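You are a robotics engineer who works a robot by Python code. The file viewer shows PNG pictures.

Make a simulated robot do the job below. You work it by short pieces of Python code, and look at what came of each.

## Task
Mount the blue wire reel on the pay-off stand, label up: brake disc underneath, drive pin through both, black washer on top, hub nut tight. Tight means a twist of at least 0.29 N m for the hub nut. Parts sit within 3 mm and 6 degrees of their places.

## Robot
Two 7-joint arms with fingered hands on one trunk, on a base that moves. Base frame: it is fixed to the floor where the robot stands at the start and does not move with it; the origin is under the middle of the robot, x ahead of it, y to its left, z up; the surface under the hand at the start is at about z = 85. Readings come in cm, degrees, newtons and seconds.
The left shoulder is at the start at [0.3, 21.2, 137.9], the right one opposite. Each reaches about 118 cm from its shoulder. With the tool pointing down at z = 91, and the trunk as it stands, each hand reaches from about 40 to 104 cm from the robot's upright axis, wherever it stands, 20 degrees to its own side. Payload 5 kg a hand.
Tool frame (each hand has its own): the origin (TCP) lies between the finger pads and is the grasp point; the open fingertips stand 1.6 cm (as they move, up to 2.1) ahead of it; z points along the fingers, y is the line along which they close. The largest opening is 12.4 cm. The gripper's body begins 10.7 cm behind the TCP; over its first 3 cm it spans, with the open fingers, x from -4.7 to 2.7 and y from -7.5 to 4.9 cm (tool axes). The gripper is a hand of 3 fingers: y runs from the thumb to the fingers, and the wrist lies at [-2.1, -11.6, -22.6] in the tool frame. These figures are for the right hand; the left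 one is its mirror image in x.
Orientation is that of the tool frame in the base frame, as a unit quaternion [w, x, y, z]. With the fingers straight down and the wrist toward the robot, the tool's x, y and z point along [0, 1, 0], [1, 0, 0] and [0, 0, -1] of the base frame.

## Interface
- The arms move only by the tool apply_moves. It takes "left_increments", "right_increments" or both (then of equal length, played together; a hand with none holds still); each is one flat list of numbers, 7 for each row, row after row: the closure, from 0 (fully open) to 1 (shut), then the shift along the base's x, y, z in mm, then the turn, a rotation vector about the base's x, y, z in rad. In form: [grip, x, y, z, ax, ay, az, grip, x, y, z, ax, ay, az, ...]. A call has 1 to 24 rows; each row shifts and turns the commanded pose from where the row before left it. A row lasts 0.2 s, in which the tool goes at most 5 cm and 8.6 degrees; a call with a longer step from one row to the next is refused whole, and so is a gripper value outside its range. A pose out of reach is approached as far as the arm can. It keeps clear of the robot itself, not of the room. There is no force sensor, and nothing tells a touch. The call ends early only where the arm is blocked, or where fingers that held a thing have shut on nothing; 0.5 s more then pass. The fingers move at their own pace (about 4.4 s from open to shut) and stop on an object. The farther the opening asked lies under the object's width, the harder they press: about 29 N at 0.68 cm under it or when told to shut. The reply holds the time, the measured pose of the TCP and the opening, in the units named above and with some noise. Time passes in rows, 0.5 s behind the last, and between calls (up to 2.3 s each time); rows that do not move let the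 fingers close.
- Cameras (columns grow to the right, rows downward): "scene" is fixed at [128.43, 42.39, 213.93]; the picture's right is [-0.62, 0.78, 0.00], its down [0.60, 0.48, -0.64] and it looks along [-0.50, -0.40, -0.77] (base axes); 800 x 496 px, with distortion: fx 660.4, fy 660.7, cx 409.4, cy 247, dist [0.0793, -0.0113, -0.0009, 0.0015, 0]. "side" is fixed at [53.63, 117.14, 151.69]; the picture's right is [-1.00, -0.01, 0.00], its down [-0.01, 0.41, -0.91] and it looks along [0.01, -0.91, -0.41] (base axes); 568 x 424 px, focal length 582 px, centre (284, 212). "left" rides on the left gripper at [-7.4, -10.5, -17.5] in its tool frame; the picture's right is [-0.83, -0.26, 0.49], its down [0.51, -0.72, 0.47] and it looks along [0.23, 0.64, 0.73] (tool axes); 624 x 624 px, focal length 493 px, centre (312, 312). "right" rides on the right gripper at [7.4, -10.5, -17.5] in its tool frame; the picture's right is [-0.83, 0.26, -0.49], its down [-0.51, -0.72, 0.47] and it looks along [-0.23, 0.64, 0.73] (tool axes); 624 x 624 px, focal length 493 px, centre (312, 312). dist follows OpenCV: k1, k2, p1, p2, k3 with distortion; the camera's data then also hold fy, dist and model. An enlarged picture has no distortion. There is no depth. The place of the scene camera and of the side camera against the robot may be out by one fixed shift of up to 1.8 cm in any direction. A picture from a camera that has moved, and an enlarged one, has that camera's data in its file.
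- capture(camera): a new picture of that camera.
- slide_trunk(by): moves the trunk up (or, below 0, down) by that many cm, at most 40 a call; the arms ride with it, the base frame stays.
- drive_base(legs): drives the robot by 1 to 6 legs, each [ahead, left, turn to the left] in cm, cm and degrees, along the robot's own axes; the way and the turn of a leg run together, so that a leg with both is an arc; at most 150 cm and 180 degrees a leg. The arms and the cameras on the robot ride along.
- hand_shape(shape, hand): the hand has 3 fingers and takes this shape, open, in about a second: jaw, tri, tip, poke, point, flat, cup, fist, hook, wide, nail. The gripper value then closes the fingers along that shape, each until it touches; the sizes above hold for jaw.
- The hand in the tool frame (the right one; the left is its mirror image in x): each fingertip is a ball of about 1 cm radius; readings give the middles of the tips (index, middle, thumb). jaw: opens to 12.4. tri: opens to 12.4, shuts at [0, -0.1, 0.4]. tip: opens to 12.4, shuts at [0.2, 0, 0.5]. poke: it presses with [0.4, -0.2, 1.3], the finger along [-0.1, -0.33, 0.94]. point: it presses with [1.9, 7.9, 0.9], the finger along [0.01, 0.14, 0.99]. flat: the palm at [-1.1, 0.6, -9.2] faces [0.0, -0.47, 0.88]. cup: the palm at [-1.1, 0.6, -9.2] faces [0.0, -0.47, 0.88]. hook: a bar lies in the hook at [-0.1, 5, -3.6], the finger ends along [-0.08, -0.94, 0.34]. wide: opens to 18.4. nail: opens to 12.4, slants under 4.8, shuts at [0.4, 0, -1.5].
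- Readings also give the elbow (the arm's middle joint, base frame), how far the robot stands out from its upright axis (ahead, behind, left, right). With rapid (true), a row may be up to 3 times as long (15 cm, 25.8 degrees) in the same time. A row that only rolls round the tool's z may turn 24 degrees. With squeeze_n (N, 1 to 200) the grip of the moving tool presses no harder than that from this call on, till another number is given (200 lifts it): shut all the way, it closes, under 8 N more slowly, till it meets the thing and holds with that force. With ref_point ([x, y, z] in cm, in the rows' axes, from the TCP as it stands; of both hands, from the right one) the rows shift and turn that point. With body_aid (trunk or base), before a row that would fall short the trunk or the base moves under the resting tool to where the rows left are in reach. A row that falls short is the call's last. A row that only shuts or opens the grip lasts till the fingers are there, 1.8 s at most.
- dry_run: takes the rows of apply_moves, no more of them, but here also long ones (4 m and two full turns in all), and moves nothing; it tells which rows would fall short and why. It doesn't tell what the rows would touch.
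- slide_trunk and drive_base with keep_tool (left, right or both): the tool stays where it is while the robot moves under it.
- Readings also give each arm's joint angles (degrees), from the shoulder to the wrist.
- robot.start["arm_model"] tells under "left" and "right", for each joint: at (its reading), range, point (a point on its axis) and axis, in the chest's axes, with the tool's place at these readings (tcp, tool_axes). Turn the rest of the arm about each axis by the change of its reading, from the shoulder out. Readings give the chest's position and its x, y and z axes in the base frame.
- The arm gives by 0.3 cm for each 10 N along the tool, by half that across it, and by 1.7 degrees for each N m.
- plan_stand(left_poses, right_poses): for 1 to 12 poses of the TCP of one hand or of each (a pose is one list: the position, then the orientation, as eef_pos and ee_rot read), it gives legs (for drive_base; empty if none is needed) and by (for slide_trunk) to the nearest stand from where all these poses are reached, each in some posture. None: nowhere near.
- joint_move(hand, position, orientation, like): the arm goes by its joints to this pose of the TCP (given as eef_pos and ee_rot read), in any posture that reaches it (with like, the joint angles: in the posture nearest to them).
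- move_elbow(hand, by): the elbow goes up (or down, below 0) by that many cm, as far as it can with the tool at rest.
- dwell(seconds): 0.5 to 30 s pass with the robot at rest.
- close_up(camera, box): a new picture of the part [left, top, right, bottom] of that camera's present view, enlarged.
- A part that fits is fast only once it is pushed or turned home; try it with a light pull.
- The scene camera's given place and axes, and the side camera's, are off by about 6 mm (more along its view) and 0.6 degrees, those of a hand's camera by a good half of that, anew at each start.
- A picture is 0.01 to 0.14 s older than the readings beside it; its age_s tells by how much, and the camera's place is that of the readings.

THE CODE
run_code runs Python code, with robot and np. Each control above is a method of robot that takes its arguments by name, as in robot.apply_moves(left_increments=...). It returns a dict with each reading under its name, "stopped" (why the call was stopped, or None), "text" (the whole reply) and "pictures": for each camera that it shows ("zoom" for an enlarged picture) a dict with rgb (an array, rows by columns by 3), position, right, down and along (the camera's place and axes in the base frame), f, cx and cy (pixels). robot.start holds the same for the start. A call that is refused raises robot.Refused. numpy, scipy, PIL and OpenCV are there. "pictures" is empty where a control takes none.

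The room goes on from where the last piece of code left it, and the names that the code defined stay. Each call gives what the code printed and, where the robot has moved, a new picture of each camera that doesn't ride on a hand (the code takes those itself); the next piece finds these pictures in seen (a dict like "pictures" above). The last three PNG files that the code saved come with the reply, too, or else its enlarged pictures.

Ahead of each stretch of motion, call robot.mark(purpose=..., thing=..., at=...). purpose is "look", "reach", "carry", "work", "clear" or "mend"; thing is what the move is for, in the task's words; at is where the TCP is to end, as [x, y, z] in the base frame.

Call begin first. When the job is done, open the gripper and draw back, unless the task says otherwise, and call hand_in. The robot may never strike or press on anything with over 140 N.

Request:
begin()

```text
The code runs in /workdir/runs/start0.
time: 0.0
left_eef_pos: [80.03, 18.71, 119.14]
left_ee_rot: [0.0, 0.706, 0.708, 0.0]
left_width: 12.36
left_shape: jaw
left_fingertips: [[-0.87, 7.08, 0.45], [1.59, 7.09, 0.52], [0.05, -7.11, 0.16]]
left_joint angles: [69.4, 33.7, -43.4, 93.5, 41.4, -91.0, 37.2]
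left_elbow: [38.03, 45.87, 121.32]
right_eef_pos: [72.03, -38.05, 112.25]
right_ee_rot: [0.001, 0.707, 0.707, 0.0]
right_width: 12.38
right_shape: jaw
right_fingertips: [[0.88, 7.21, 0.45], [-1.59, 7.19, 0.53], [0.02, -7.14, 0.23]]
right_joint angles: [41.9, 30.9, -3.5, 102.5, 31.0, -97.2, 9.4]
right_elbow: [26.75, -45.61, 106.09]
trunk travel left (down, up): [-56.3, 0.0]
robot x, y, heading: [-0.01, -0.11, -0.0]
stands out: [89.7, 26.0, 55.4, 53.9]
chest position: [-1.7, -0.04, 138.08]
chest axes: [[0.9931, 0.0, -0.1172], [0.0, 1.0, 0.0], [0.1172, 0.0, 0.9931]]
at 0 s; pictures: scene, side
```

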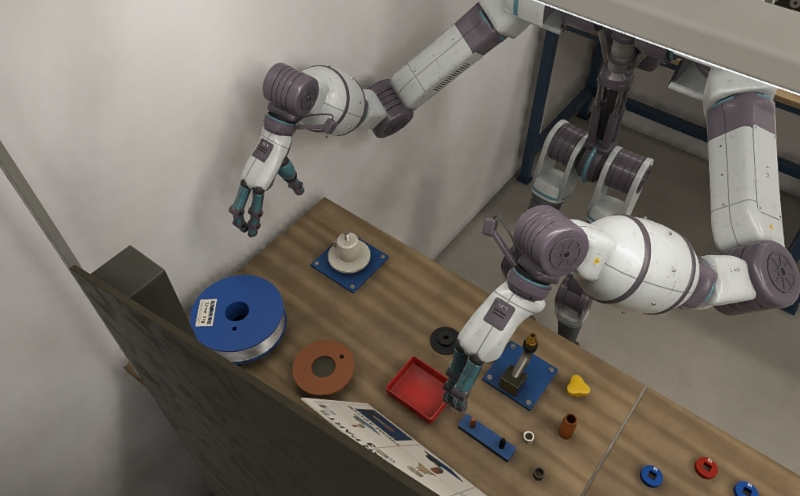

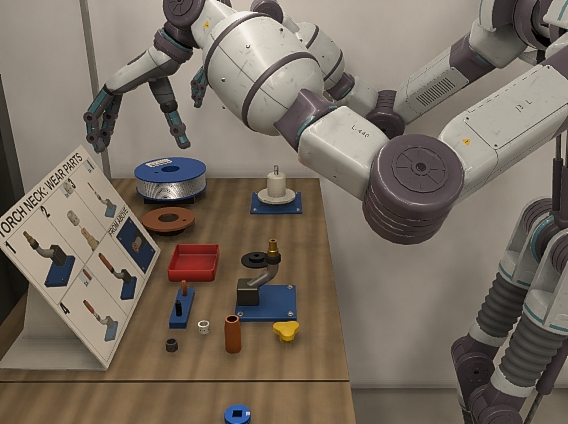

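```python
from PIL import Image
import numpy as np
print(robot.start.keys())
print(robot.start['arm_model'])
def save(p,name):
    Image.fromarray(p['rgb']).save(name)
Z={}
def zoom(cam,box,name):
    r=robot.close_up(camera=cam,box=box)
    p=r['pictures']['zoom']
    Z[name]=p
    save(p,name+'.png')
    print(name,p['rgb'].shape,{k:v for k,v in p.items() if k!='rgb'})
    return p
zoom('scene',[300,215,400,305],'s_stand')
zoom('scene',[180,265,370,405],'s_reel')
zoom('scene',[420,310,620,490],'s_small')
```

```text
dict_keys(['stopped', 'text', 'time', 'left_eef_pos', 'left_ee_rot', 'left_width', 'left_shape', 'left_fingertips', 'left_joint angles', 'left_elbow', 'right_eef_pos', 'right_ee_rot', 'right_width', 'right_shape', 'right_fingertips', 'right_joint angles', 'right_elbow', 'trunk travel left (down, up)', 'robot x, y, heading', 'stands out', 'chest position', 'chest axes', 'pictures', 'arm_model'])
{'left': {'at': [69.41, 33.67, -43.41, 93.5, 41.36, -90.98, 37.21], 'range': [[-66.0, 170.0], [-23.0, 147.0], [-147.0, 147.0], [2.0, 144.0], [-164.0, 164.0], [-115.0, 115.0], [-172.0, 172.0]], 'point': [[2.0, 12.79, 0.0], [2.0, 21.17, 0.0], [13.18, 29.13, -4.2], [41.47, 45.64, -12.04], [52.36, 38.96, -5.02], [69.28, 20.81, 11.88], [73.08, 20.81, 7.91]], 'axis': [[0.0, -1.0, 0.0], [0.3517, 0.0, 0.9361], [-0.779, -0.5545, 0.2927], [0.1354, -0.6046, -0.785], [-0.5636, 0.6046, -0.5629], [-0.437, -0.7964, -0.418], [-0.6913, 0.0, 0.7225]], 'slides': [False, False, False, False, False, False, False], 'tcp': [83.42, 18.67, -9.15], 'tool_axes': [[0.0, 1.0, 0.0], [0.9931, 0.0, 0.1173], [0.1173, 0.0, -0.9931]]}, 'right': {'at': [41.94, 30.94, -3.46, 102.49, 31.01, -97.19, 9.41], 'range': [[-66.0, 170.0], [-23.0, 147.0], [-147.0, 147.0], [2.0, 144.0], [-164.0, 164.0], [-115.0,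 115.0], [-172.0, 172.0]], 'point': [[2.0, -12.8, 0.0], [2.0, -21.17, 0.0], [10.23, -28.55, -9.16], [32.16, -45.59, -28.21], [43.54, -45.06, -19.11], [62.19, -40.2, 3.92], [65.99, -40.2, -0.06]], 'axis': [[0.0, -1.0, 0.0], [-0.7438, 0.0, -0.6684], [0.5732, -0.5142, -0.638], [-0.2981, -0.8561, 0.4221], [0.6211, 0.1618, 0.7668], [0.1179, -0.9866, 0.1126], [0.6909, 0.0001, -0.723]], 'slides': [False, False, False, False, False, False, False], 'tcp': [76.33, -38.07, -17.13], 'tool_axes': [[0.0002, 1.0, 0.0003], [0.9932, -0.0002, 0.1167], [0.1167, 0.0003, -0.9932]]}}
s_stand (499, 800, 3) {'position': array([128.43,  42.39, 213.93]), 'right': array([-0.6208,  0.7839,  0.    ]), 'down': array([ 0.6032,  0.4777, -0.6387]), 'along': array([-0.5007, -0.3965, -0.7695]), 'f': 3667.2, 'cx': 729.2, 'cy': 177.4, 'age_s': 0.113}
s_reel (499, 800, 3) {'position': array([128.43,  42.39, 213.93]), 'right': array([-0.6208,  0.7839,  0.    ]), 'down': array([ 0.6032,  0.4777, -0.6387]), 'along': array([-0.5007, -0.3965, -0.7695]), 'f': 2366.1, 'cx': 878.0, 'cy': -64.4, 'age_s': 0.113}
s_small (499, 800, 3) {'position': array([128.43,  42.39, 213.93]), 'right': array([-0.6208,  0.7839,  0.    ]), 'down': array([ 0.6032,  0.4777, -0.6387]), 'along': array([-0.5007, -0.3965, -0.7695]), 'f': 1850.1, 'cx': 93.3, 'cy': -175.0, 'age_s': 0.113}
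at 0 s; pictures: s_stand.png, s_reel.png, s_small.png
```

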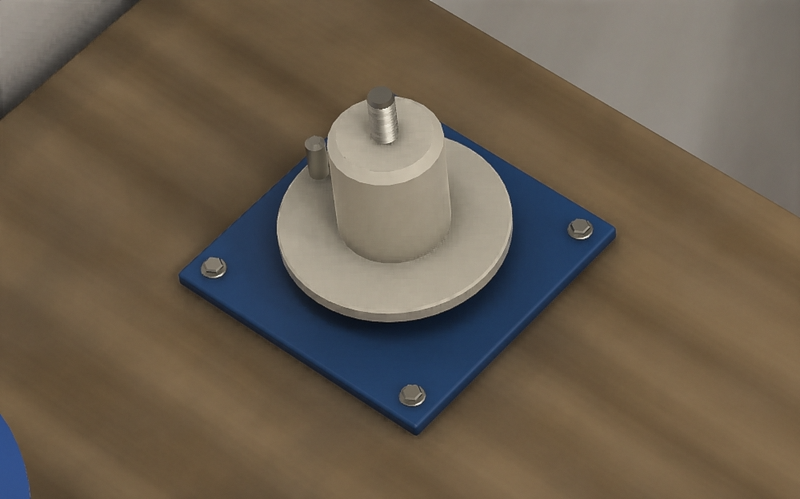

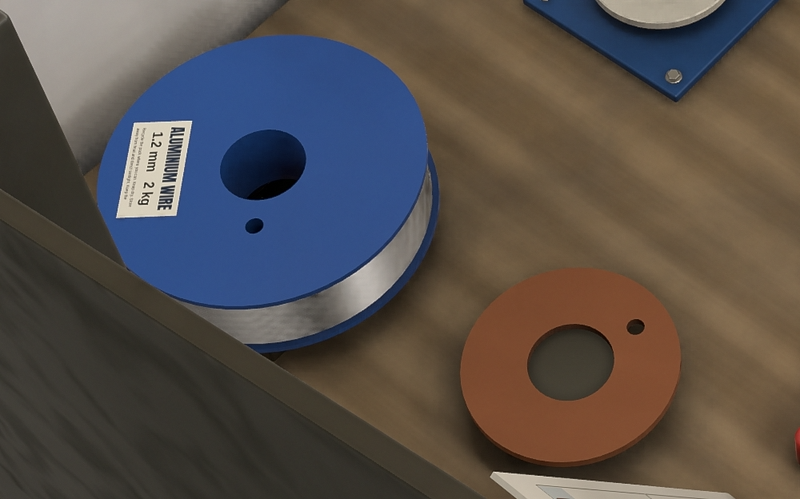

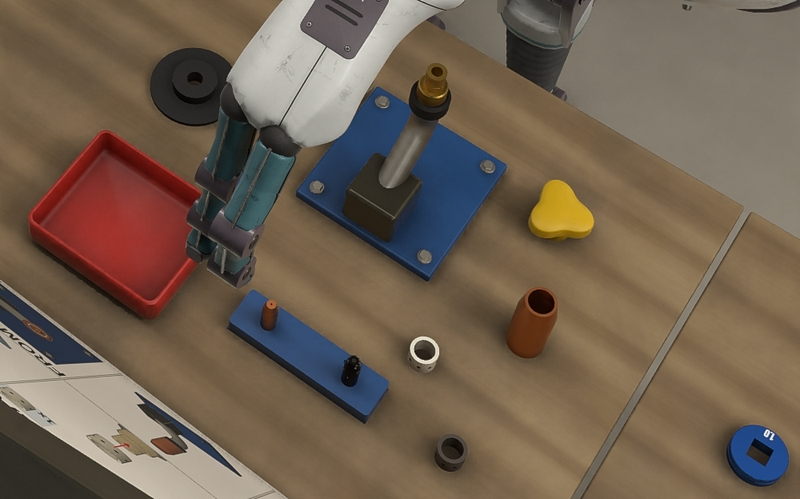

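```python
zoom('side',[235,155,320,220],'d_stand')
zoom('side',[120,150,230,245],'d_reel')
zoom('side',[215,230,335,360],'d_small')
```

```text
d_stand (424, 568, 3) {'position': array([ 53.63, 117.14, 151.69]), 'right': array([-0.9999, -0.0125,  0.    ]), 'down': array([-0.0051,  0.4125, -0.911 ]), 'along': array([ 0.0114, -0.9109, -0.4125]), 'f': 3799.5, 'cx': 326.4, 'cy': 371.8, 'age_s': 0.126}
d_reel (424, 568, 3) {'position': array([ 53.63, 117.14, 151.69]), 'right': array([-0.9999, -0.0125,  0.    ]), 'down': array([-0.0051,  0.4125, -0.911 ]), 'along': array([ 0.0114, -0.9109, -0.4125]), 'f': 2599.6, 'cx': 770.5, 'cy': 276.7, 'age_s': 0.126}
d_small (424, 568, 3) {'position': array([ 53.63, 117.14, 151.69]), 'right': array([-0.9999, -0.0125,  0.    ]), 'down': array([-0.0051,  0.4125, -0.911 ]), 'along': array([ 0.0114, -0.9109, -0.4125]), 'f': 1899.7, 'cx': 313.4, 'cy': -58.7, 'age_s': 0.126}
at 0 s; pictures: d_stand.png, d_reel.png, d_small.png
```

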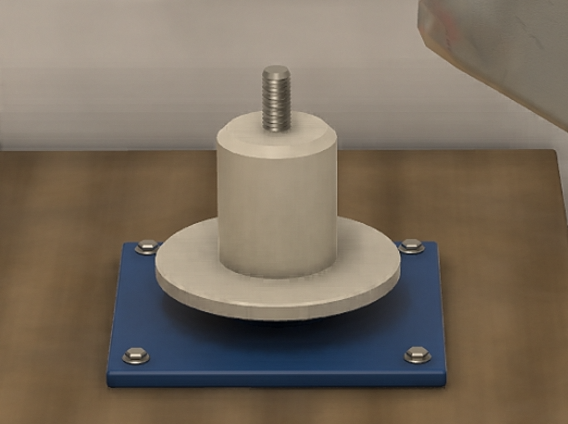

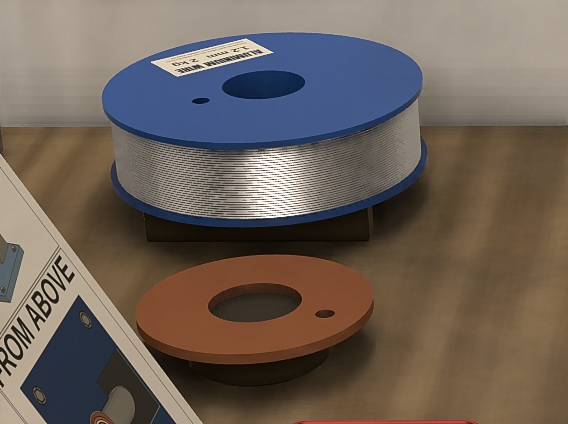

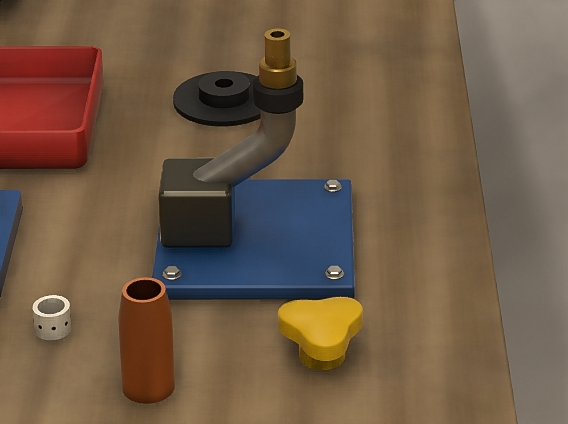

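```python
def cap(cam,name):
    r=robot.capture(camera=cam)
    p=r['pictures'][cam]
    Z[name]=p
    save(p,name+'.png')
    print(name,p['rgb'].shape,{k:v for k,v in p.items() if k!='rgb'})
    return p
cap('right','r0');cap('left','l0')
```

```text
r0 (624, 624, 3) {'position': array([ 61.69, -30.85, 129.68]), 'right': array([ 0.2628, -0.8299,  0.492 ]), 'down': array([-0.7217, -0.5076, -0.4706]), 'along': array([ 0.6403, -0.2314, -0.7324]), 'f': 493.3, 'cx': 312.0, 'cy': 312.0, 'age_s': 0.11}
l0 (624, 624, 3) {'position': array([ 69.54,  11.35, 136.74]), 'right': array([-0.2619, -0.8307, -0.4912]), 'down': array([-0.7214,  0.5066, -0.4722]), 'along': array([ 0.6411,  0.2308, -0.732 ]), 'f': 493.3, 'cx': 312.0, 'cy': 312.0, 'age_s': 0.122}
at 0 s; pictures: r0.png, l0.png
```

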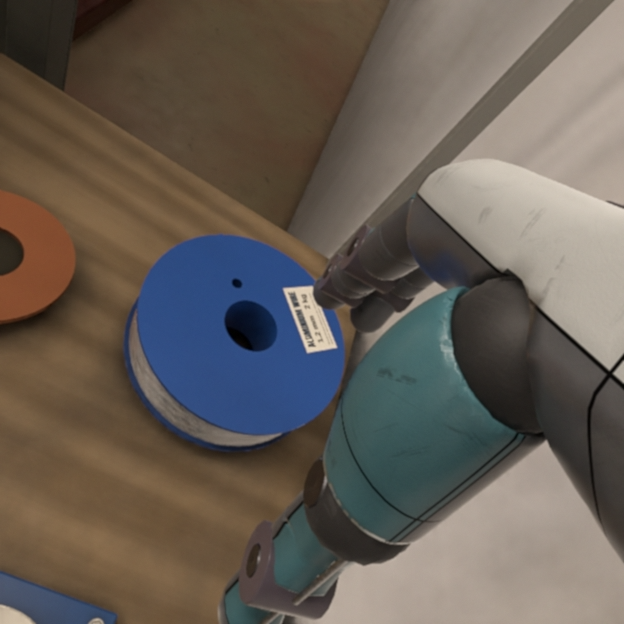

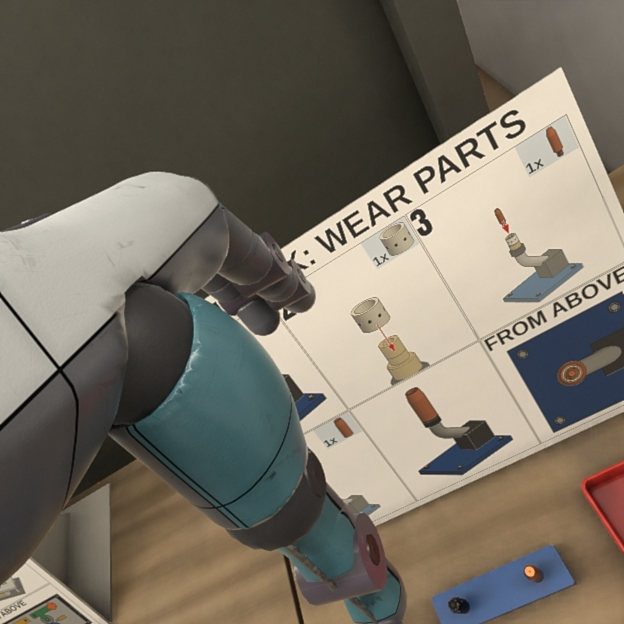

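```python
def ray(p,uv):
    d=p['right']*(uv[0]-p['cx'])/p['f']+p['down']*(uv[1]-p['cy'])/p['f']+p['along']
    return np.array(p['position'],float),d/np.linalg.norm(d)
def proj(p,X):
    X=np.asarray(X,float)-p['position']
    z=X@p['along']
    return np.stack([p['cx']+p['f']*(X@p['right'])/z,p['cy']+p['f']*(X@p['down'])/z],-1)
def tri(*obs):
    A=np.zeros((3,3));b=np.zeros(3);R=[]
    for n,uv in obs:
        o,d=ray(Z[n] if isinstance(n,str) else n,uv);M=np.eye(3)-np.outer(d,d);A+=M;b+=M@o;R.append((o,M))
    X=np.linalg.solve(A,b)
    return X.round(2),[round(float(np.linalg.norm(M@(X-o))),2) for o,M in R]
def onz(n,uv,z):
    o,d=ray(Z[n] if isinstance(n,str) else n,uv);return o+d*(z-o[2])/d[2]
np.set_printoptions(suppress=True,precision=3)
print('stud top',tri(('s_stand',(380,96)),('d_stand',(276,70))))
print('stud base',tri(('s_stand',(385,134)),('d_stand',(277,127))))
print('bolt a',tri(('s_stand',(412,393)),('d_stand',(135,352))))
print('bolt b',tri(('s_stand',(580,227)),('d_stand',(418,351))))
print('bolt c',tri(('s_stand',(213,265)),('d_stand',(147,244))))
print('reel c',tri(('s_reel',(263,164)),('d_reel',(263,85))), tri(('s_reel',(263,164)),('d_reel',(263,85)),('r0',(251,326))))
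print('reel hole',tri(('s_reel',(254,226)),('d_reel',(200,100))), tri(('s_reel',(254,226)),('d_reel',(200,100)),('r0',(237,283))))
print('disc c',tri(('s_reel',(571,362)),('d_reel',(255,302))))
print('disc hole',tri(('s_reel',(635,326)),('d_reel',(325,313))))
print('washer',tri(('s_small',(195,78)),('d_small',(224,82))))
print('nut',tri(('s_small',(560,211)),('d_small',(321,318))))
print('torch',tri(('s_small',(437,71)),('d_small',(277,34))))
zoom('scene',[420,320,470,360],'s_washer')
zoom('scene',[555,365,605,405],'s_nut')
zoom('side',[230,240,290,285],'d_washer')
```

```text
stud top (array([ 57.91, -32.05,  97.62]), [0.41, 0.41])
stud base (array([ 57.87, -32.05,  95.1 ]), [0.4, 0.4])
bolt a (array([ 63.59, -26.18,  87.42]), [0.32, 0.32])
bolt b (array([ 51.94, -26.5 ,  87.32]), [0.41, 0.41])
bolt c (array([ 63.76, -37.68,  87.47]), [0.36, 0.36])
reel c (array([ 87.88, -37.24,  94.75]), [0.25, 0.25]) (array([ 87.72, -37.26,  94.54]), [0.31, 0.34, 0.38])
reel hole (array([ 91.25, -34.29,  94.82]), [0.26, 0.26]) (array([ 91.1 , -34.37,  94.57]), [0.31, 0.36, 0.37])
disc c (array([ 84.54, -15.57,  89.75]), [0.17, 0.17])
disc hole (array([ 80.36, -14.25,  89.71]), [0.17, 0.17])
washer (array([61.52, -0.19, 87.55]), [0.18, 0.18])
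nut (array([54.37, 28.57, 88.27]), [0.08, 0.08])
torch (array([ 57.12,  17.45, 100.45]), [0.13, 0.13])
s_washer (499, 800, 3) {'position': array([128.43,  42.39, 213.93]), 'right': array([-0.621,  0.784,  0.   ]), 'down': array([ 0.603,  0.478, -0.639]), 'along': array([-0.501, -0.397, -0.769]), 'f': 8262.3, 'cx': -44.7, 'cy': -911.3, 'age_s': 0.113}
s_nut (499, 800, 3) {'position': array([128.43,  42.39, 213.93]), 'right': array([-0.621,  0.784,  0.   ]), 'down': array([ 0.603,  0.478, -0.639]), 'along': array([-0.501, -0.397, -0.769]), 'f': 8295.6, 'cx': -1722.2, 'cy': -1468.5, 'age_s': 0.113}
d_washer (424, 568, 3) {'position': array([ 53.63, 117.14, 151.69]), 'right': array([-1.   , -0.013,  0.   ]), 'down': array([-0.005,  0.412, -0.911]), 'along': array([ 0.011, -0.911, -0.412]), 'f': 5488.1, 'cx': 510.1, 'cy': -263.8, 'age_s': 0.126}
at 0 s; pictures: s_washer.png, s_nut.png, d_washer.png
```

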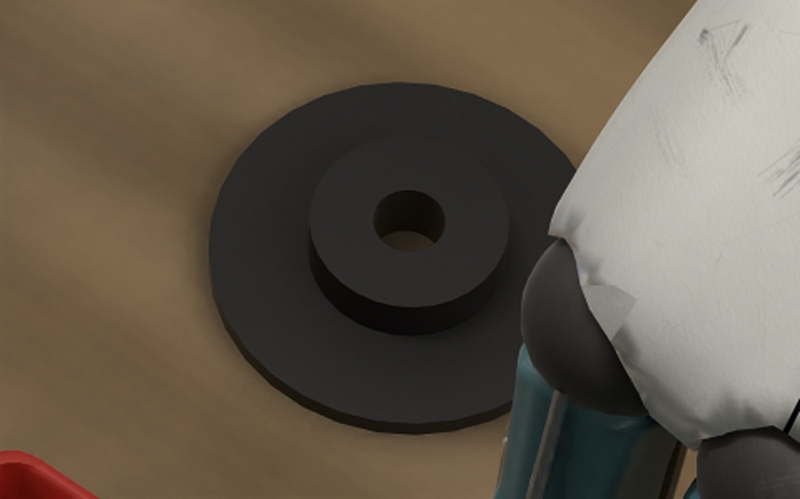

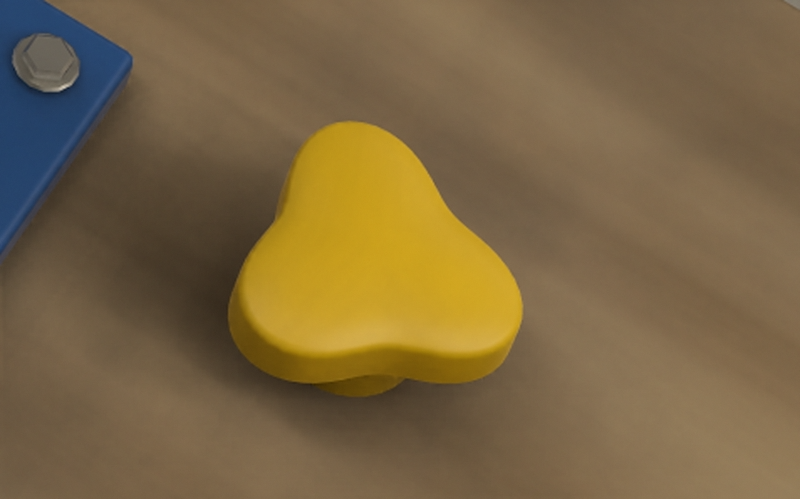

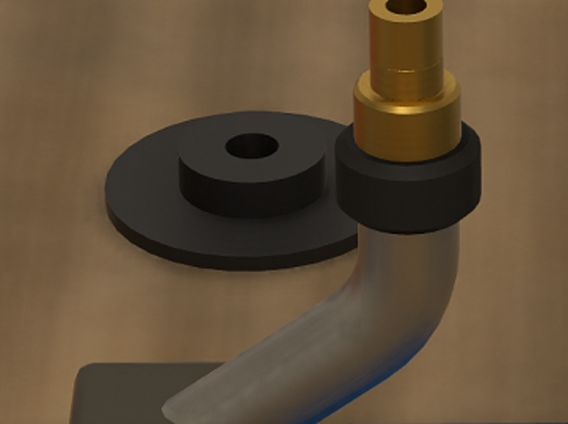

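```python
zoom('scene',[200,130,340,245],'s_rh')
zoom('side',[70,30,220,160],'d_lh')
zoom('scene',[410,310,550,420],'s_lh')
from scipy.spatial.transform import Rotation as Rot
def q2R(q): return Rot.from_quat([q[1],q[2],q[3],q[0]]).as_matrix()
def R2q(R):
    q=Rot.from_matrix(R).as_quat(); return [float(q[3]),float(q[0]),float(q[1]),float(q[2])]
def tips(st,h):
    return np.array(st[h+'_eef_pos'])+np.array(st[h+'_fingertips'])@q2R(st[h+'_ee_rot']).T
import cv2
def draw_tips(n,st,hs=('left','right'),out=None):
    p=Z[n];im=p['rgb'].copy()
    for h in hs:
        for t in tips(st,h):
            uv=proj(p,t);r=p['f']/((t-p['position'])@p['along'])
            if r>0: cv2.circle(im,(int(uv[0]*16),int(uv[1]*16)),int(r*16),(255,255,0),1,cv2.LINE_AA,4)
    Image.fromarray(im).save((out or n)+'.png')
for n in ['s_rh','d_lh','s_lh']: draw_tips(n,robot.start)
```

```text
s_rh (499, 800, 3) {'position': array([128.43,  42.39, 213.93]), 'right': array([-0.621,  0.784,  0.   ]), 'down': array([ 0.603,  0.478, -0.639]), 'along': array([-0.501, -0.397, -0.769]), 'f': 2877.4, 'cx': 1004.0, 'cy': 507.5, 'age_s': 0.113}
d_lh (424, 568, 3) {'position': array([ 53.63, 117.14, 151.69]), 'right': array([-1.   , -0.013,  0.   ]), 'down': array([-0.005,  0.412, -0.911]), 'along': array([ 0.011, -0.911, -0.412]), 'f': 1899.7, 'cx': 737.4, 'cy': 593.6, 'age_s': 0.126}
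s_lh (499, 800, 3) {'position': array([128.43,  42.39, 213.93]), 'right': array([-0.621,  0.784,  0.   ]), 'down': array([ 0.603,  0.478, -0.639]), 'along': array([-0.501, -0.397, -0.769]), 'f': 3014.4, 'cx': 79.3, 'cy': -286.4, 'age_s': 0.113}
at 0 s; pictures: s_rh.png, d_lh.png, s_lh.png
```

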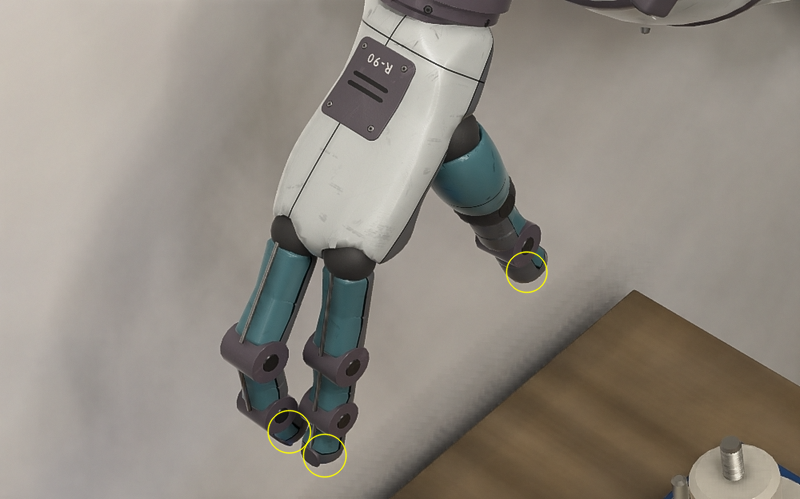

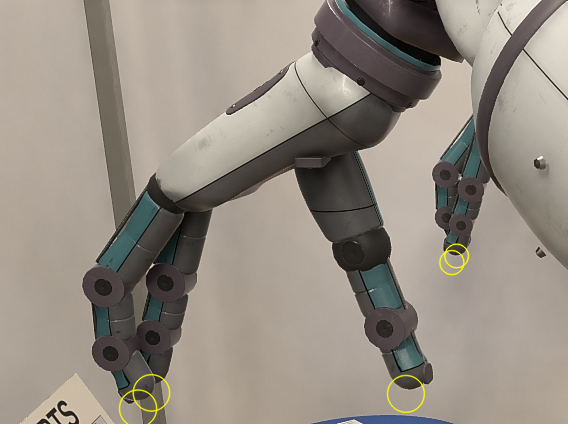

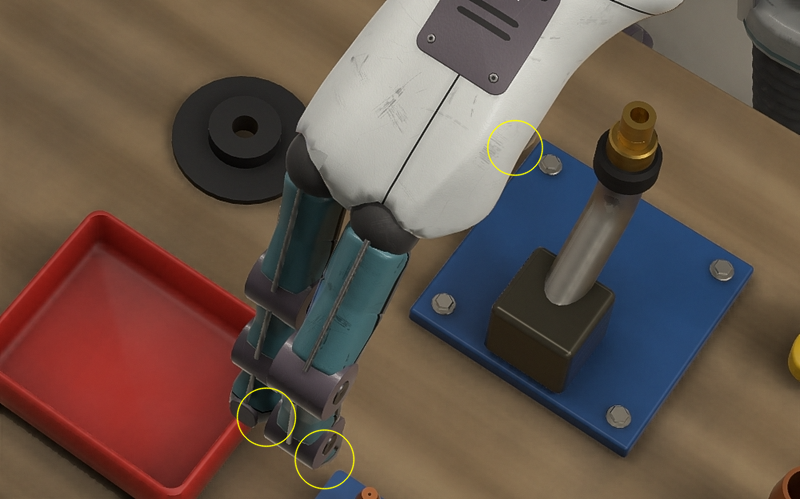

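```python
def zoom(cam,box,name,show=True):
    r=robot.close_up(camera=cam,box=[float(b) for b in box])
    p=dict(r['pictures']['zoom']);p['cam']=cam
    Z[name]=p
    if show: save(p,name+'.png')
    return p
for n in Z: Z[n]=dict(Z[n]);Z[n]['cam']={'s':'scene','d':'side','r':'right','l':'left'}[n[0]]
zoom('scene',[170,270,310,368],'s_reel2')
zoom('side',[125,148,220,218],'d_reel2')
zoom('right',[110,220,360,470],'r_reel2')
```

```text
at 0 s; pictures: s_reel2.png, d_reel2.png, r_reel2.png
```

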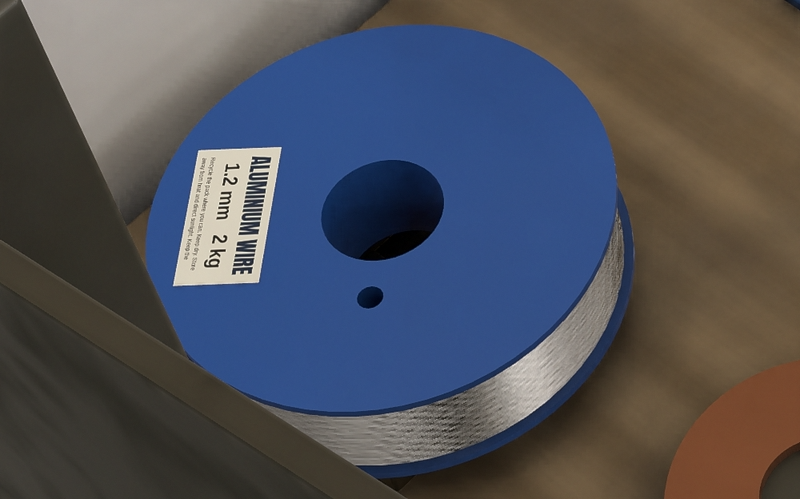

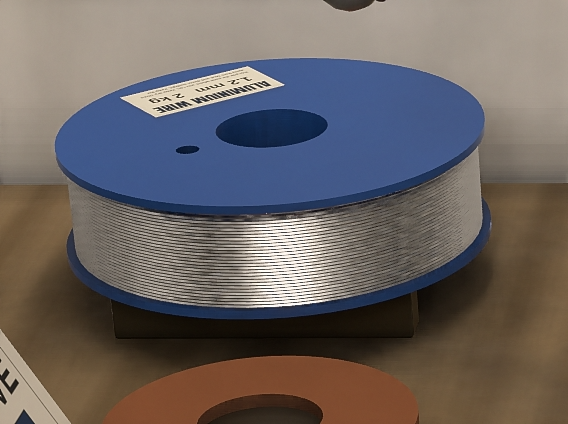

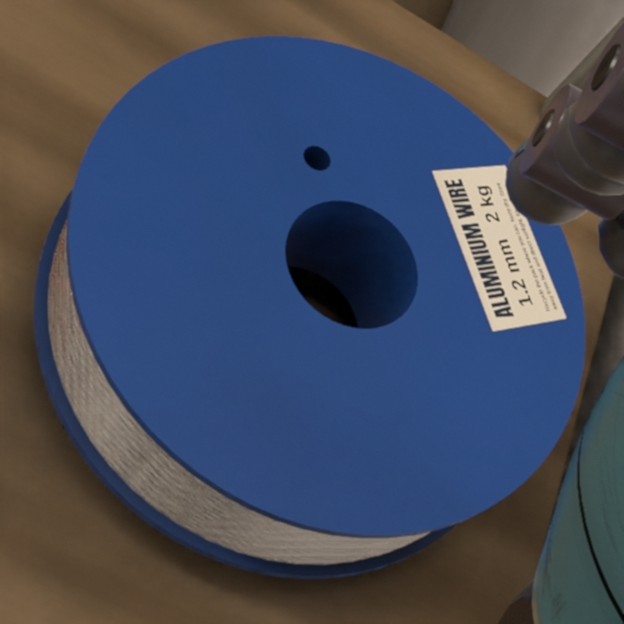

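```python
zoom('scene',[275,335,375,400],'s_disc2')
zoom('side',[132,195,202,245],'d_disc2')
zoom('right',[0,180,150,330],'r_disc2')
```

```text
at 0 s; pictures: s_disc2.png, d_disc2.png, r_disc2.png
```

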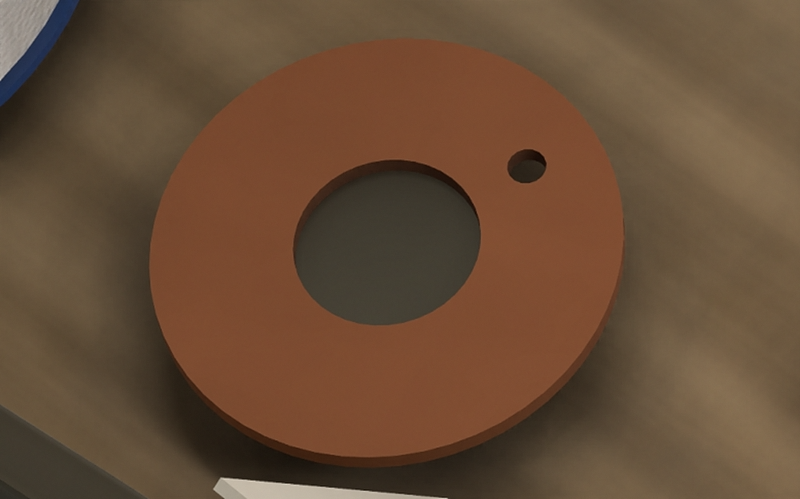

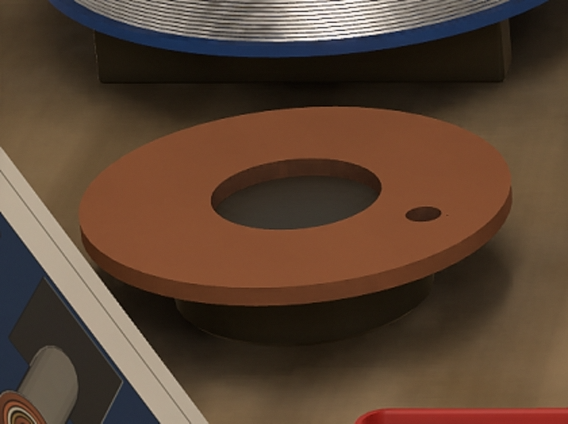

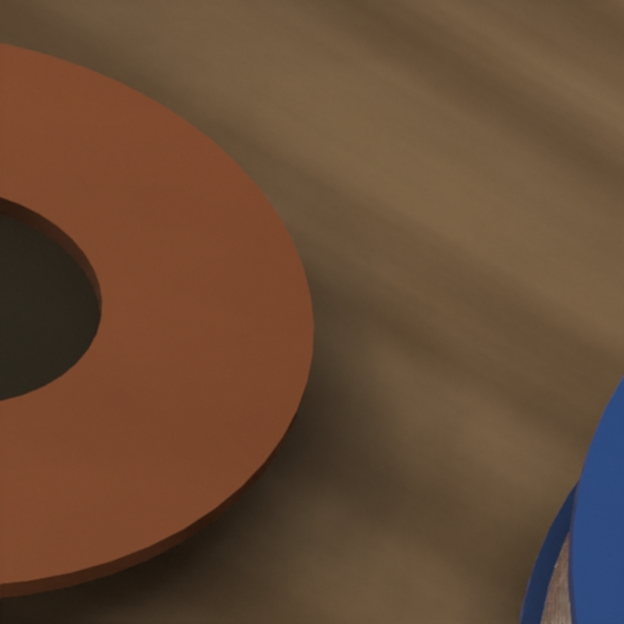

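```python
zoom('right',[0,494,130,624],'r_stand2')
zoom('side',[260,310,315,350],'d_nut')
zoom('side',[75,60,200,155],'d_lh2')
```

```text
at 0 s; pictures: r_stand2.png, d_nut.png, d_lh2.png
```

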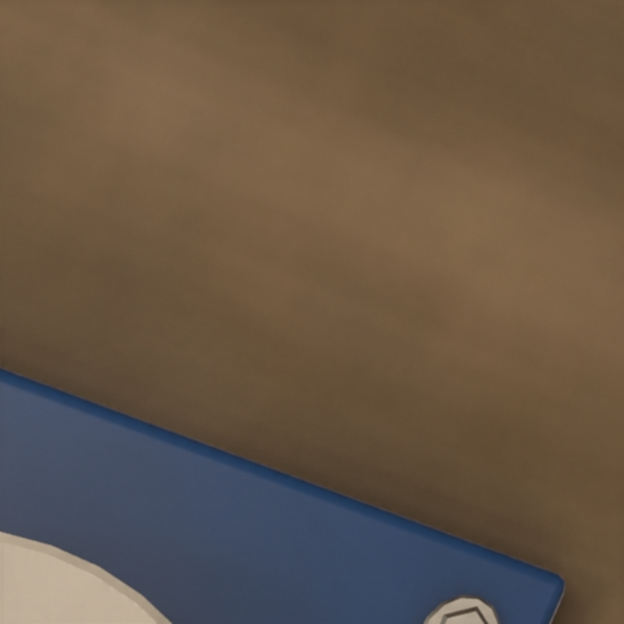

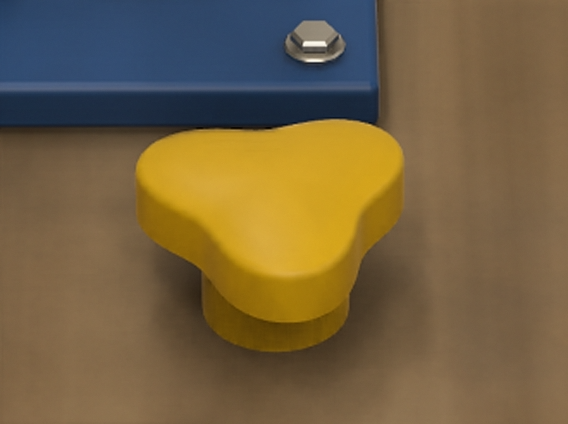

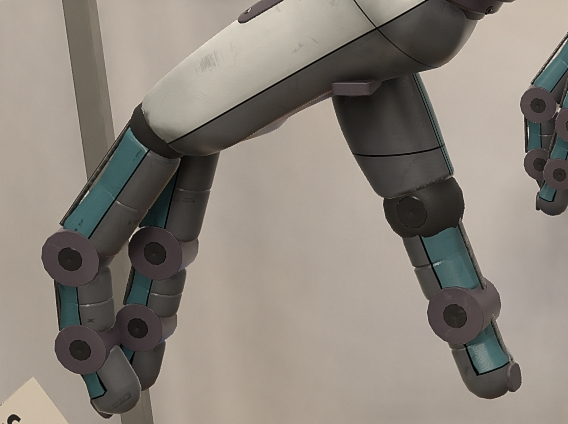

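```python
from scipy.optimize import least_squares
from scipy.ndimage import map_coordinates, gaussian_filter
def circ(c,r,ang,n=None):
    a=np.radians(ang)
    P=np.stack([np.cos(a),np.sin(a),0*a],-1)*r
    if n is not None: P=P@Rot.from_rotvec(n).as_matrix().T
    return np.asarray(c)+P
def edges(p,c,r,ang,w=6,thr=2.0,n=None):
    if 'sm' not in p: p['sm']=gaussian_filter(p['rgb'].astype(float),(1,1,0))
    im=p['sm'];H,W=im.shape[:2]
    uv=proj(p,circ(c,r,ang,n));t=proj(p,circ(c,r,ang+0.1,n))-uv;t/=np.linalg.norm(t,axis=1)[:,None]
    nr=np.stack([t[:,1],-t[:,0]],-1);s=np.arange(-w,w+.01,.25);out=[];oa=[]
    for a,u,nn,tt in zip(ang,uv,nr,t):
        pts=u+s[:,None]*nn
        if pts.min()<2 or pts[:,0].max()>W-3 or pts[:,1].max()>H-3: continue
        v=0
        for k in(-1,0,1):
            q=pts+k*tt-0.5
            v=v+np.stack([map_coordinates(im[:,:,ch],[q[:,1],q[:,0]],order=1) for ch in range(3)],-1)/3
        g=np.linalg.norm(gaussian_filter(np.gradient(v,axis=0)*4,(2,0)),axis=1)
        i=g.argmax()
        if g[i]>thr and 1<i<len(s)-2: out.append(pts[i]);oa.append(a)
    return np.array(out),np.array(oa)
def backz(p,uv,z):
    uv=np.atleast_2d(uv)
    d=np.outer((uv[:,0]-p['cx'])/p['f'],p['right'])+np.outer((uv[:,1]-p['cy'])/p['f'],p['down'])+p['along']
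    return p['position']+d*((z-p['position'][2])/d[:,2])[:,None]
def fitc(P,c0,r0,fixr=False):
    if fixr:
        s=least_squares(lambda x:np.linalg.norm(P[:,:2]-x,axis=1)-r0,c0[:2],loss='cauchy',f_scale=0.03);return s.x,r0,s.fun
    s=least_squares(lambda x:np.linalg.norm(P[:,:2]-x[:2],axis=1)-x[2],[c0[0],c0[1],r0],loss='cauchy',f_scale=0.03)
    return s.x[:2],s.x[2],s.fun
OV={}
def find(name,seeds,z,ang=None,w=5,thr=1.5,p=None,r=None,quiet=False):
    p=p or Z[name]
    P=backz(p,np.array(seeds,float),z)
    A=np.c_[2*P[:,:2],np.ones(len(P))];x=np.linalg.lstsq(A,(P[:,:2]**2).sum(1),rcond=None)[0]
    c=x[:2];rr=np.sqrt(x[2]+c@c)
    if r is not None: c,rr,_=fitc(P,c,r,True)
    ang=np.arange(0,360,4.) if ang is None else np.asarray(ang,float)
    for ww in(w,min(w,3),min(w,2.5)):
        uv,a=edges(p,[c[0],c[1],z],rr,ang,ww,thr)
        c,rr,res=fitc(backz(p,uv,z),c,rr,r is not None)
    k=np.abs(res)<max(0.03,2.5*np.median(np.abs(res)))
    im=OV.setdefault(name,p['rgb'].copy())
    for u in uv[k]: cv2.circle(im,(int(u[0]),int(u[1])),1,(0,255,0),-1)
    if not quiet: print(name,'c',c.round(2),'z',z,'r %.3f'%rr,'n',k.sum(),'rms %.3f'%res[k].std())
    return dict(name=name,uv=uv[k],c=np.r_[c,z],r=rr)
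def showov(*names):
    for n in names: Image.fromarray(OV[n]).save('ov_'+n+'.png')
E={}
A_=lambda a,b,s=4.:np.arange(a,b,s)
E['reel_top']=[find('s_reel2',[(146,255),(400,25),(617,190),(350,411),(250,68)],94),find('d_reel2',[(55,146),(300,58),(485,115),(230,206)],94,w=3),find('r_reel2',[(69,220),(275,37),(585,335),(380,534)],94,w=3)]
E['reel_bore']=[find('s_reel2',[(321,217),(390,160),(443,203),(375,260)],94),find('d_reel2',[(216,132),(275,109),(327,124),(268,147)],94),find('r_reel2',[(286,252),(340,201),(417,275),(365,328)],94)]
E['reel_hole']=[find('s_reel2',[(357,298),(371,286),(383,296),(369,308)],94,A_(0,360,15),w=3),find('d_reel2',[(175,151),(188,145),(199,149),(187,154)],94,A_(0,360,15),w=2.5),find('r_reel2',[(304,155),(315,146),(330,160),(319,170)],94,A_(0,360,15),w=3)]
E['disc_top']=[find('s_disc2',[(150,262),(405,39),(623,225),(370,457)],89),find('d_disc2',[(80,215),(330,107),(511,175),(260,288)],89),find('r_disc2',[(5,44),(240,172),(313,330),(200,518),(10,583)],89)]
E['disc_bore']=[find('s_disc2',[(293,248),(393,160),(481,235),(380,325)],89),find('d_disc2',[(211,201),(310,158),(381,186),(285,230)],89),find('r_disc2',[(3,197),(80,250),(102,305),(70,372),(3,401)],89)]
E['disc_hole']=[find('s_disc2',[(507,167),(528,149),(546,165),(526,183)],89,A_(0,360,15),w=3),find('d_disc2',[(405,215),(425,206),(441,212),(422,222)],89,A_(0,360,15),w=3)]
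E['w_hole']=[find('s_washer',[(373,221),(409,190),(445,221),(409,252)],87,A_(0,360,10)),find('d_washer',[(225,146),(252,133),(279,145),(252,159)],87,A_(0,360,10))]
E['w_boss']=[find('s_washer',[(309,225),(405,137),(509,225),(412,307)],87,thr=0.7),find('d_washer',[(179,150),(215,177),(324,147),(250,182)],87,A_(0,180),thr=0.7)]
E['w_top']=[find('s_washer',[(209,255),(400,82),(560,150),(410,423)],86,thr=0.7),find('d_washer',[(105,187),(170,126),(240,257),(330,246)],86,A_(-70,130),thr=0.7)]
E['flange']=[find('s_stand',[(278,225),(390,311),(511,215),(470,146)],89,A_(-50,180),w=3),find('d_stand',[(156,258),(200,222),(278,305),(399,258),(360,224)],89,A_(-50,230),w=3)]
E['stud']=[find('s_stand',[(367,98),(380,87),(394,97),(381,108)],97,A_(0,360,15),w=2.5),find('d_stand',[(264,70),(276,66),(288,70),(276,74)],97,A_(0,360,15),w=2)]
showov('s_stand','d_stand','s_reel2')
```

```text
s_reel2 c [ 87.89 -37.53] z 94 r 9.926 n 77 rms 0.010
d_reel2 c [ 88.19 -39.77] z 94 r 10.198 n 88 rms 0.059
r_reel2 c [ 87.75 -37.22] z 94 r 9.899 n 73 rms 0.014
s_reel2 c [ 87.89 -37.54] z 94 r 2.585 n 90 rms 0.004
d_reel2 c [ 88.18 -39.78] z 94 r 2.653 n 83 rms 0.015
r_reel2 c [ 87.75 -37.21] z 94 r 2.568 n 90 rms 0.003
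s_reel2 c [ 91.22 -34.63] z 94 r 0.536 n 24 rms 0.003
d_reel2 c [ 91.59 -36.77] z 94 r 0.536 n 24 rms 0.011
r_reel2 c [ 91.07 -34.32] z 94 r 0.519 n 24 rms 0.002
s_disc2 c [ 84.46 -15.83] z 89 r 6.553 n 90 rms 0.005
d_disc2 c [ 84.8  -17.39] z 89 r 6.715 n 88 rms 0.027
r_disc2 c [ 84.46 -15.47] z 89 r 6.561 n 41 rms 0.004
s_disc2 c [ 84.46 -15.83] z 89 r 2.593 n 90 rms 0.003
d_disc2 c [ 84.81 -17.38] z 89 r 2.653 n 90 rms 0.011
r_disc2 c [ 84.47 -15.49] z 89 r 2.586 n 35 rms 0.003
s_disc2 c [ 80.27 -14.4 ] z 89 r 0.542 n 24 rms 0.002
d_disc2 c [ 80.55 -15.91] z 89 r 0.550 n 24 rms 0.006
s_washer c [61.47 -0.26] z 87 r 0.646 n 36 rms 0.003
d_washer c [61.44 -1.26] z 87 r 0.656 n 36 rms 0.005
s_washer c [61.47 -0.26] z 87 r 1.786 n 89 rms 0.005
d_washer c [61.45 -1.22] z 87 r 1.807 n 44 rms 0.007
s_washer c [61.46 -0.26] z 86 r 3.571 n 73 rms 0.008
d_washer c [61.43 -1.22] z 86 r 3.656 n 48 rms 0.012
s_stand c [ 58.16 -31.96] z 89 r 5.156 n 54 rms 0.008
d_stand c [ 57.59 -33.07] z 89 r 5.261 n 58 rms 0.016
s_stand c [ 58.05 -32.1 ] z 97 r 0.617 n 21 rms 0.017
d_stand c [ 57.65 -34.66] z 97 r 0.499 n 22 rms 0.012
at 0 s; pictures: ov_s_stand.png, ov_d_stand.png, ov_s_reel2.png
```

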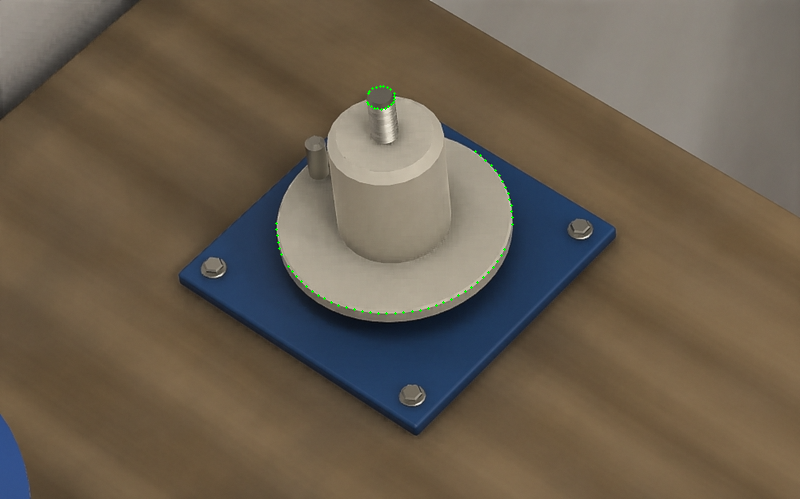

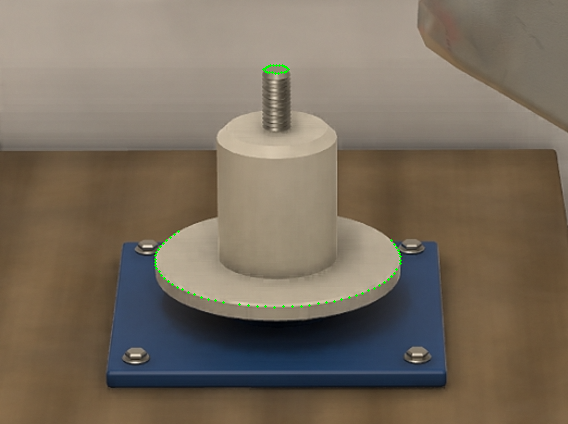

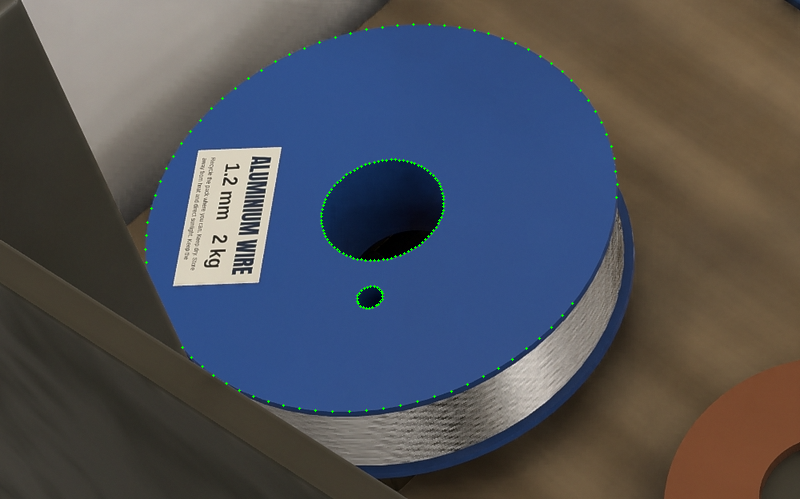

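```python
zoom('left',[424,424,624,624],'l_tips')
zoom('scene',[440,385,570,465],'s_tips')
zoom('side',[155,255,250,335],'d_tips')
```

```text
at 0 s; pictures: l_tips.png, s_tips.png, d_tips.png
```

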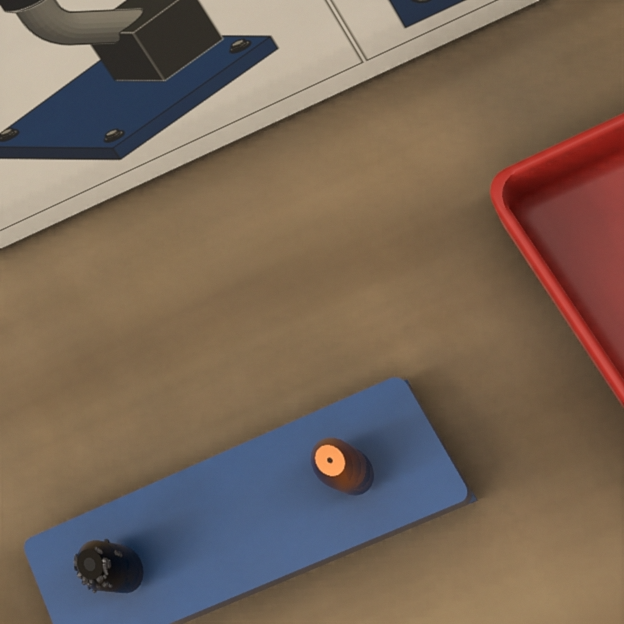

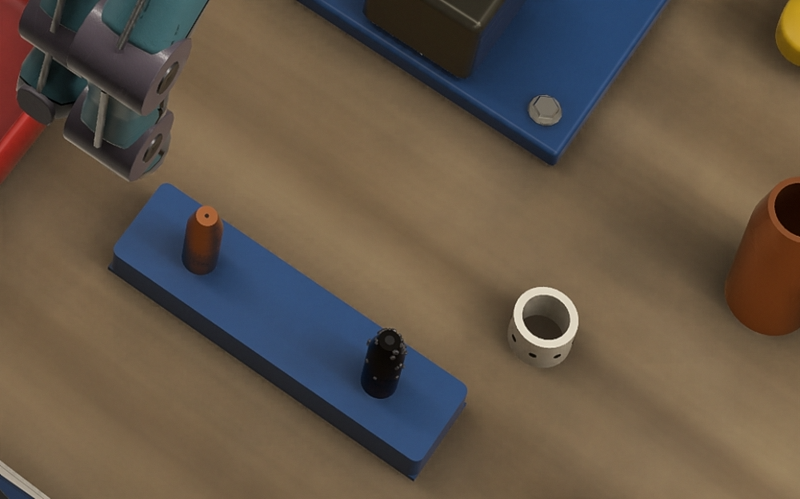

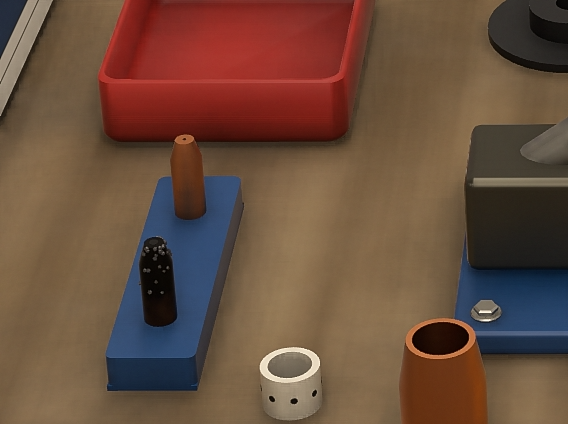

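```python
zoom('scene',[320,228,380,276],'s_stand2')
zoom('side',[250,160,302,208],'d_stand2')
zoom('scene',[220,170,320,242],'s_rh2')
```

```text
at 0 s; pictures: s_stand2.png, d_stand2.png, s_rh2.png
```

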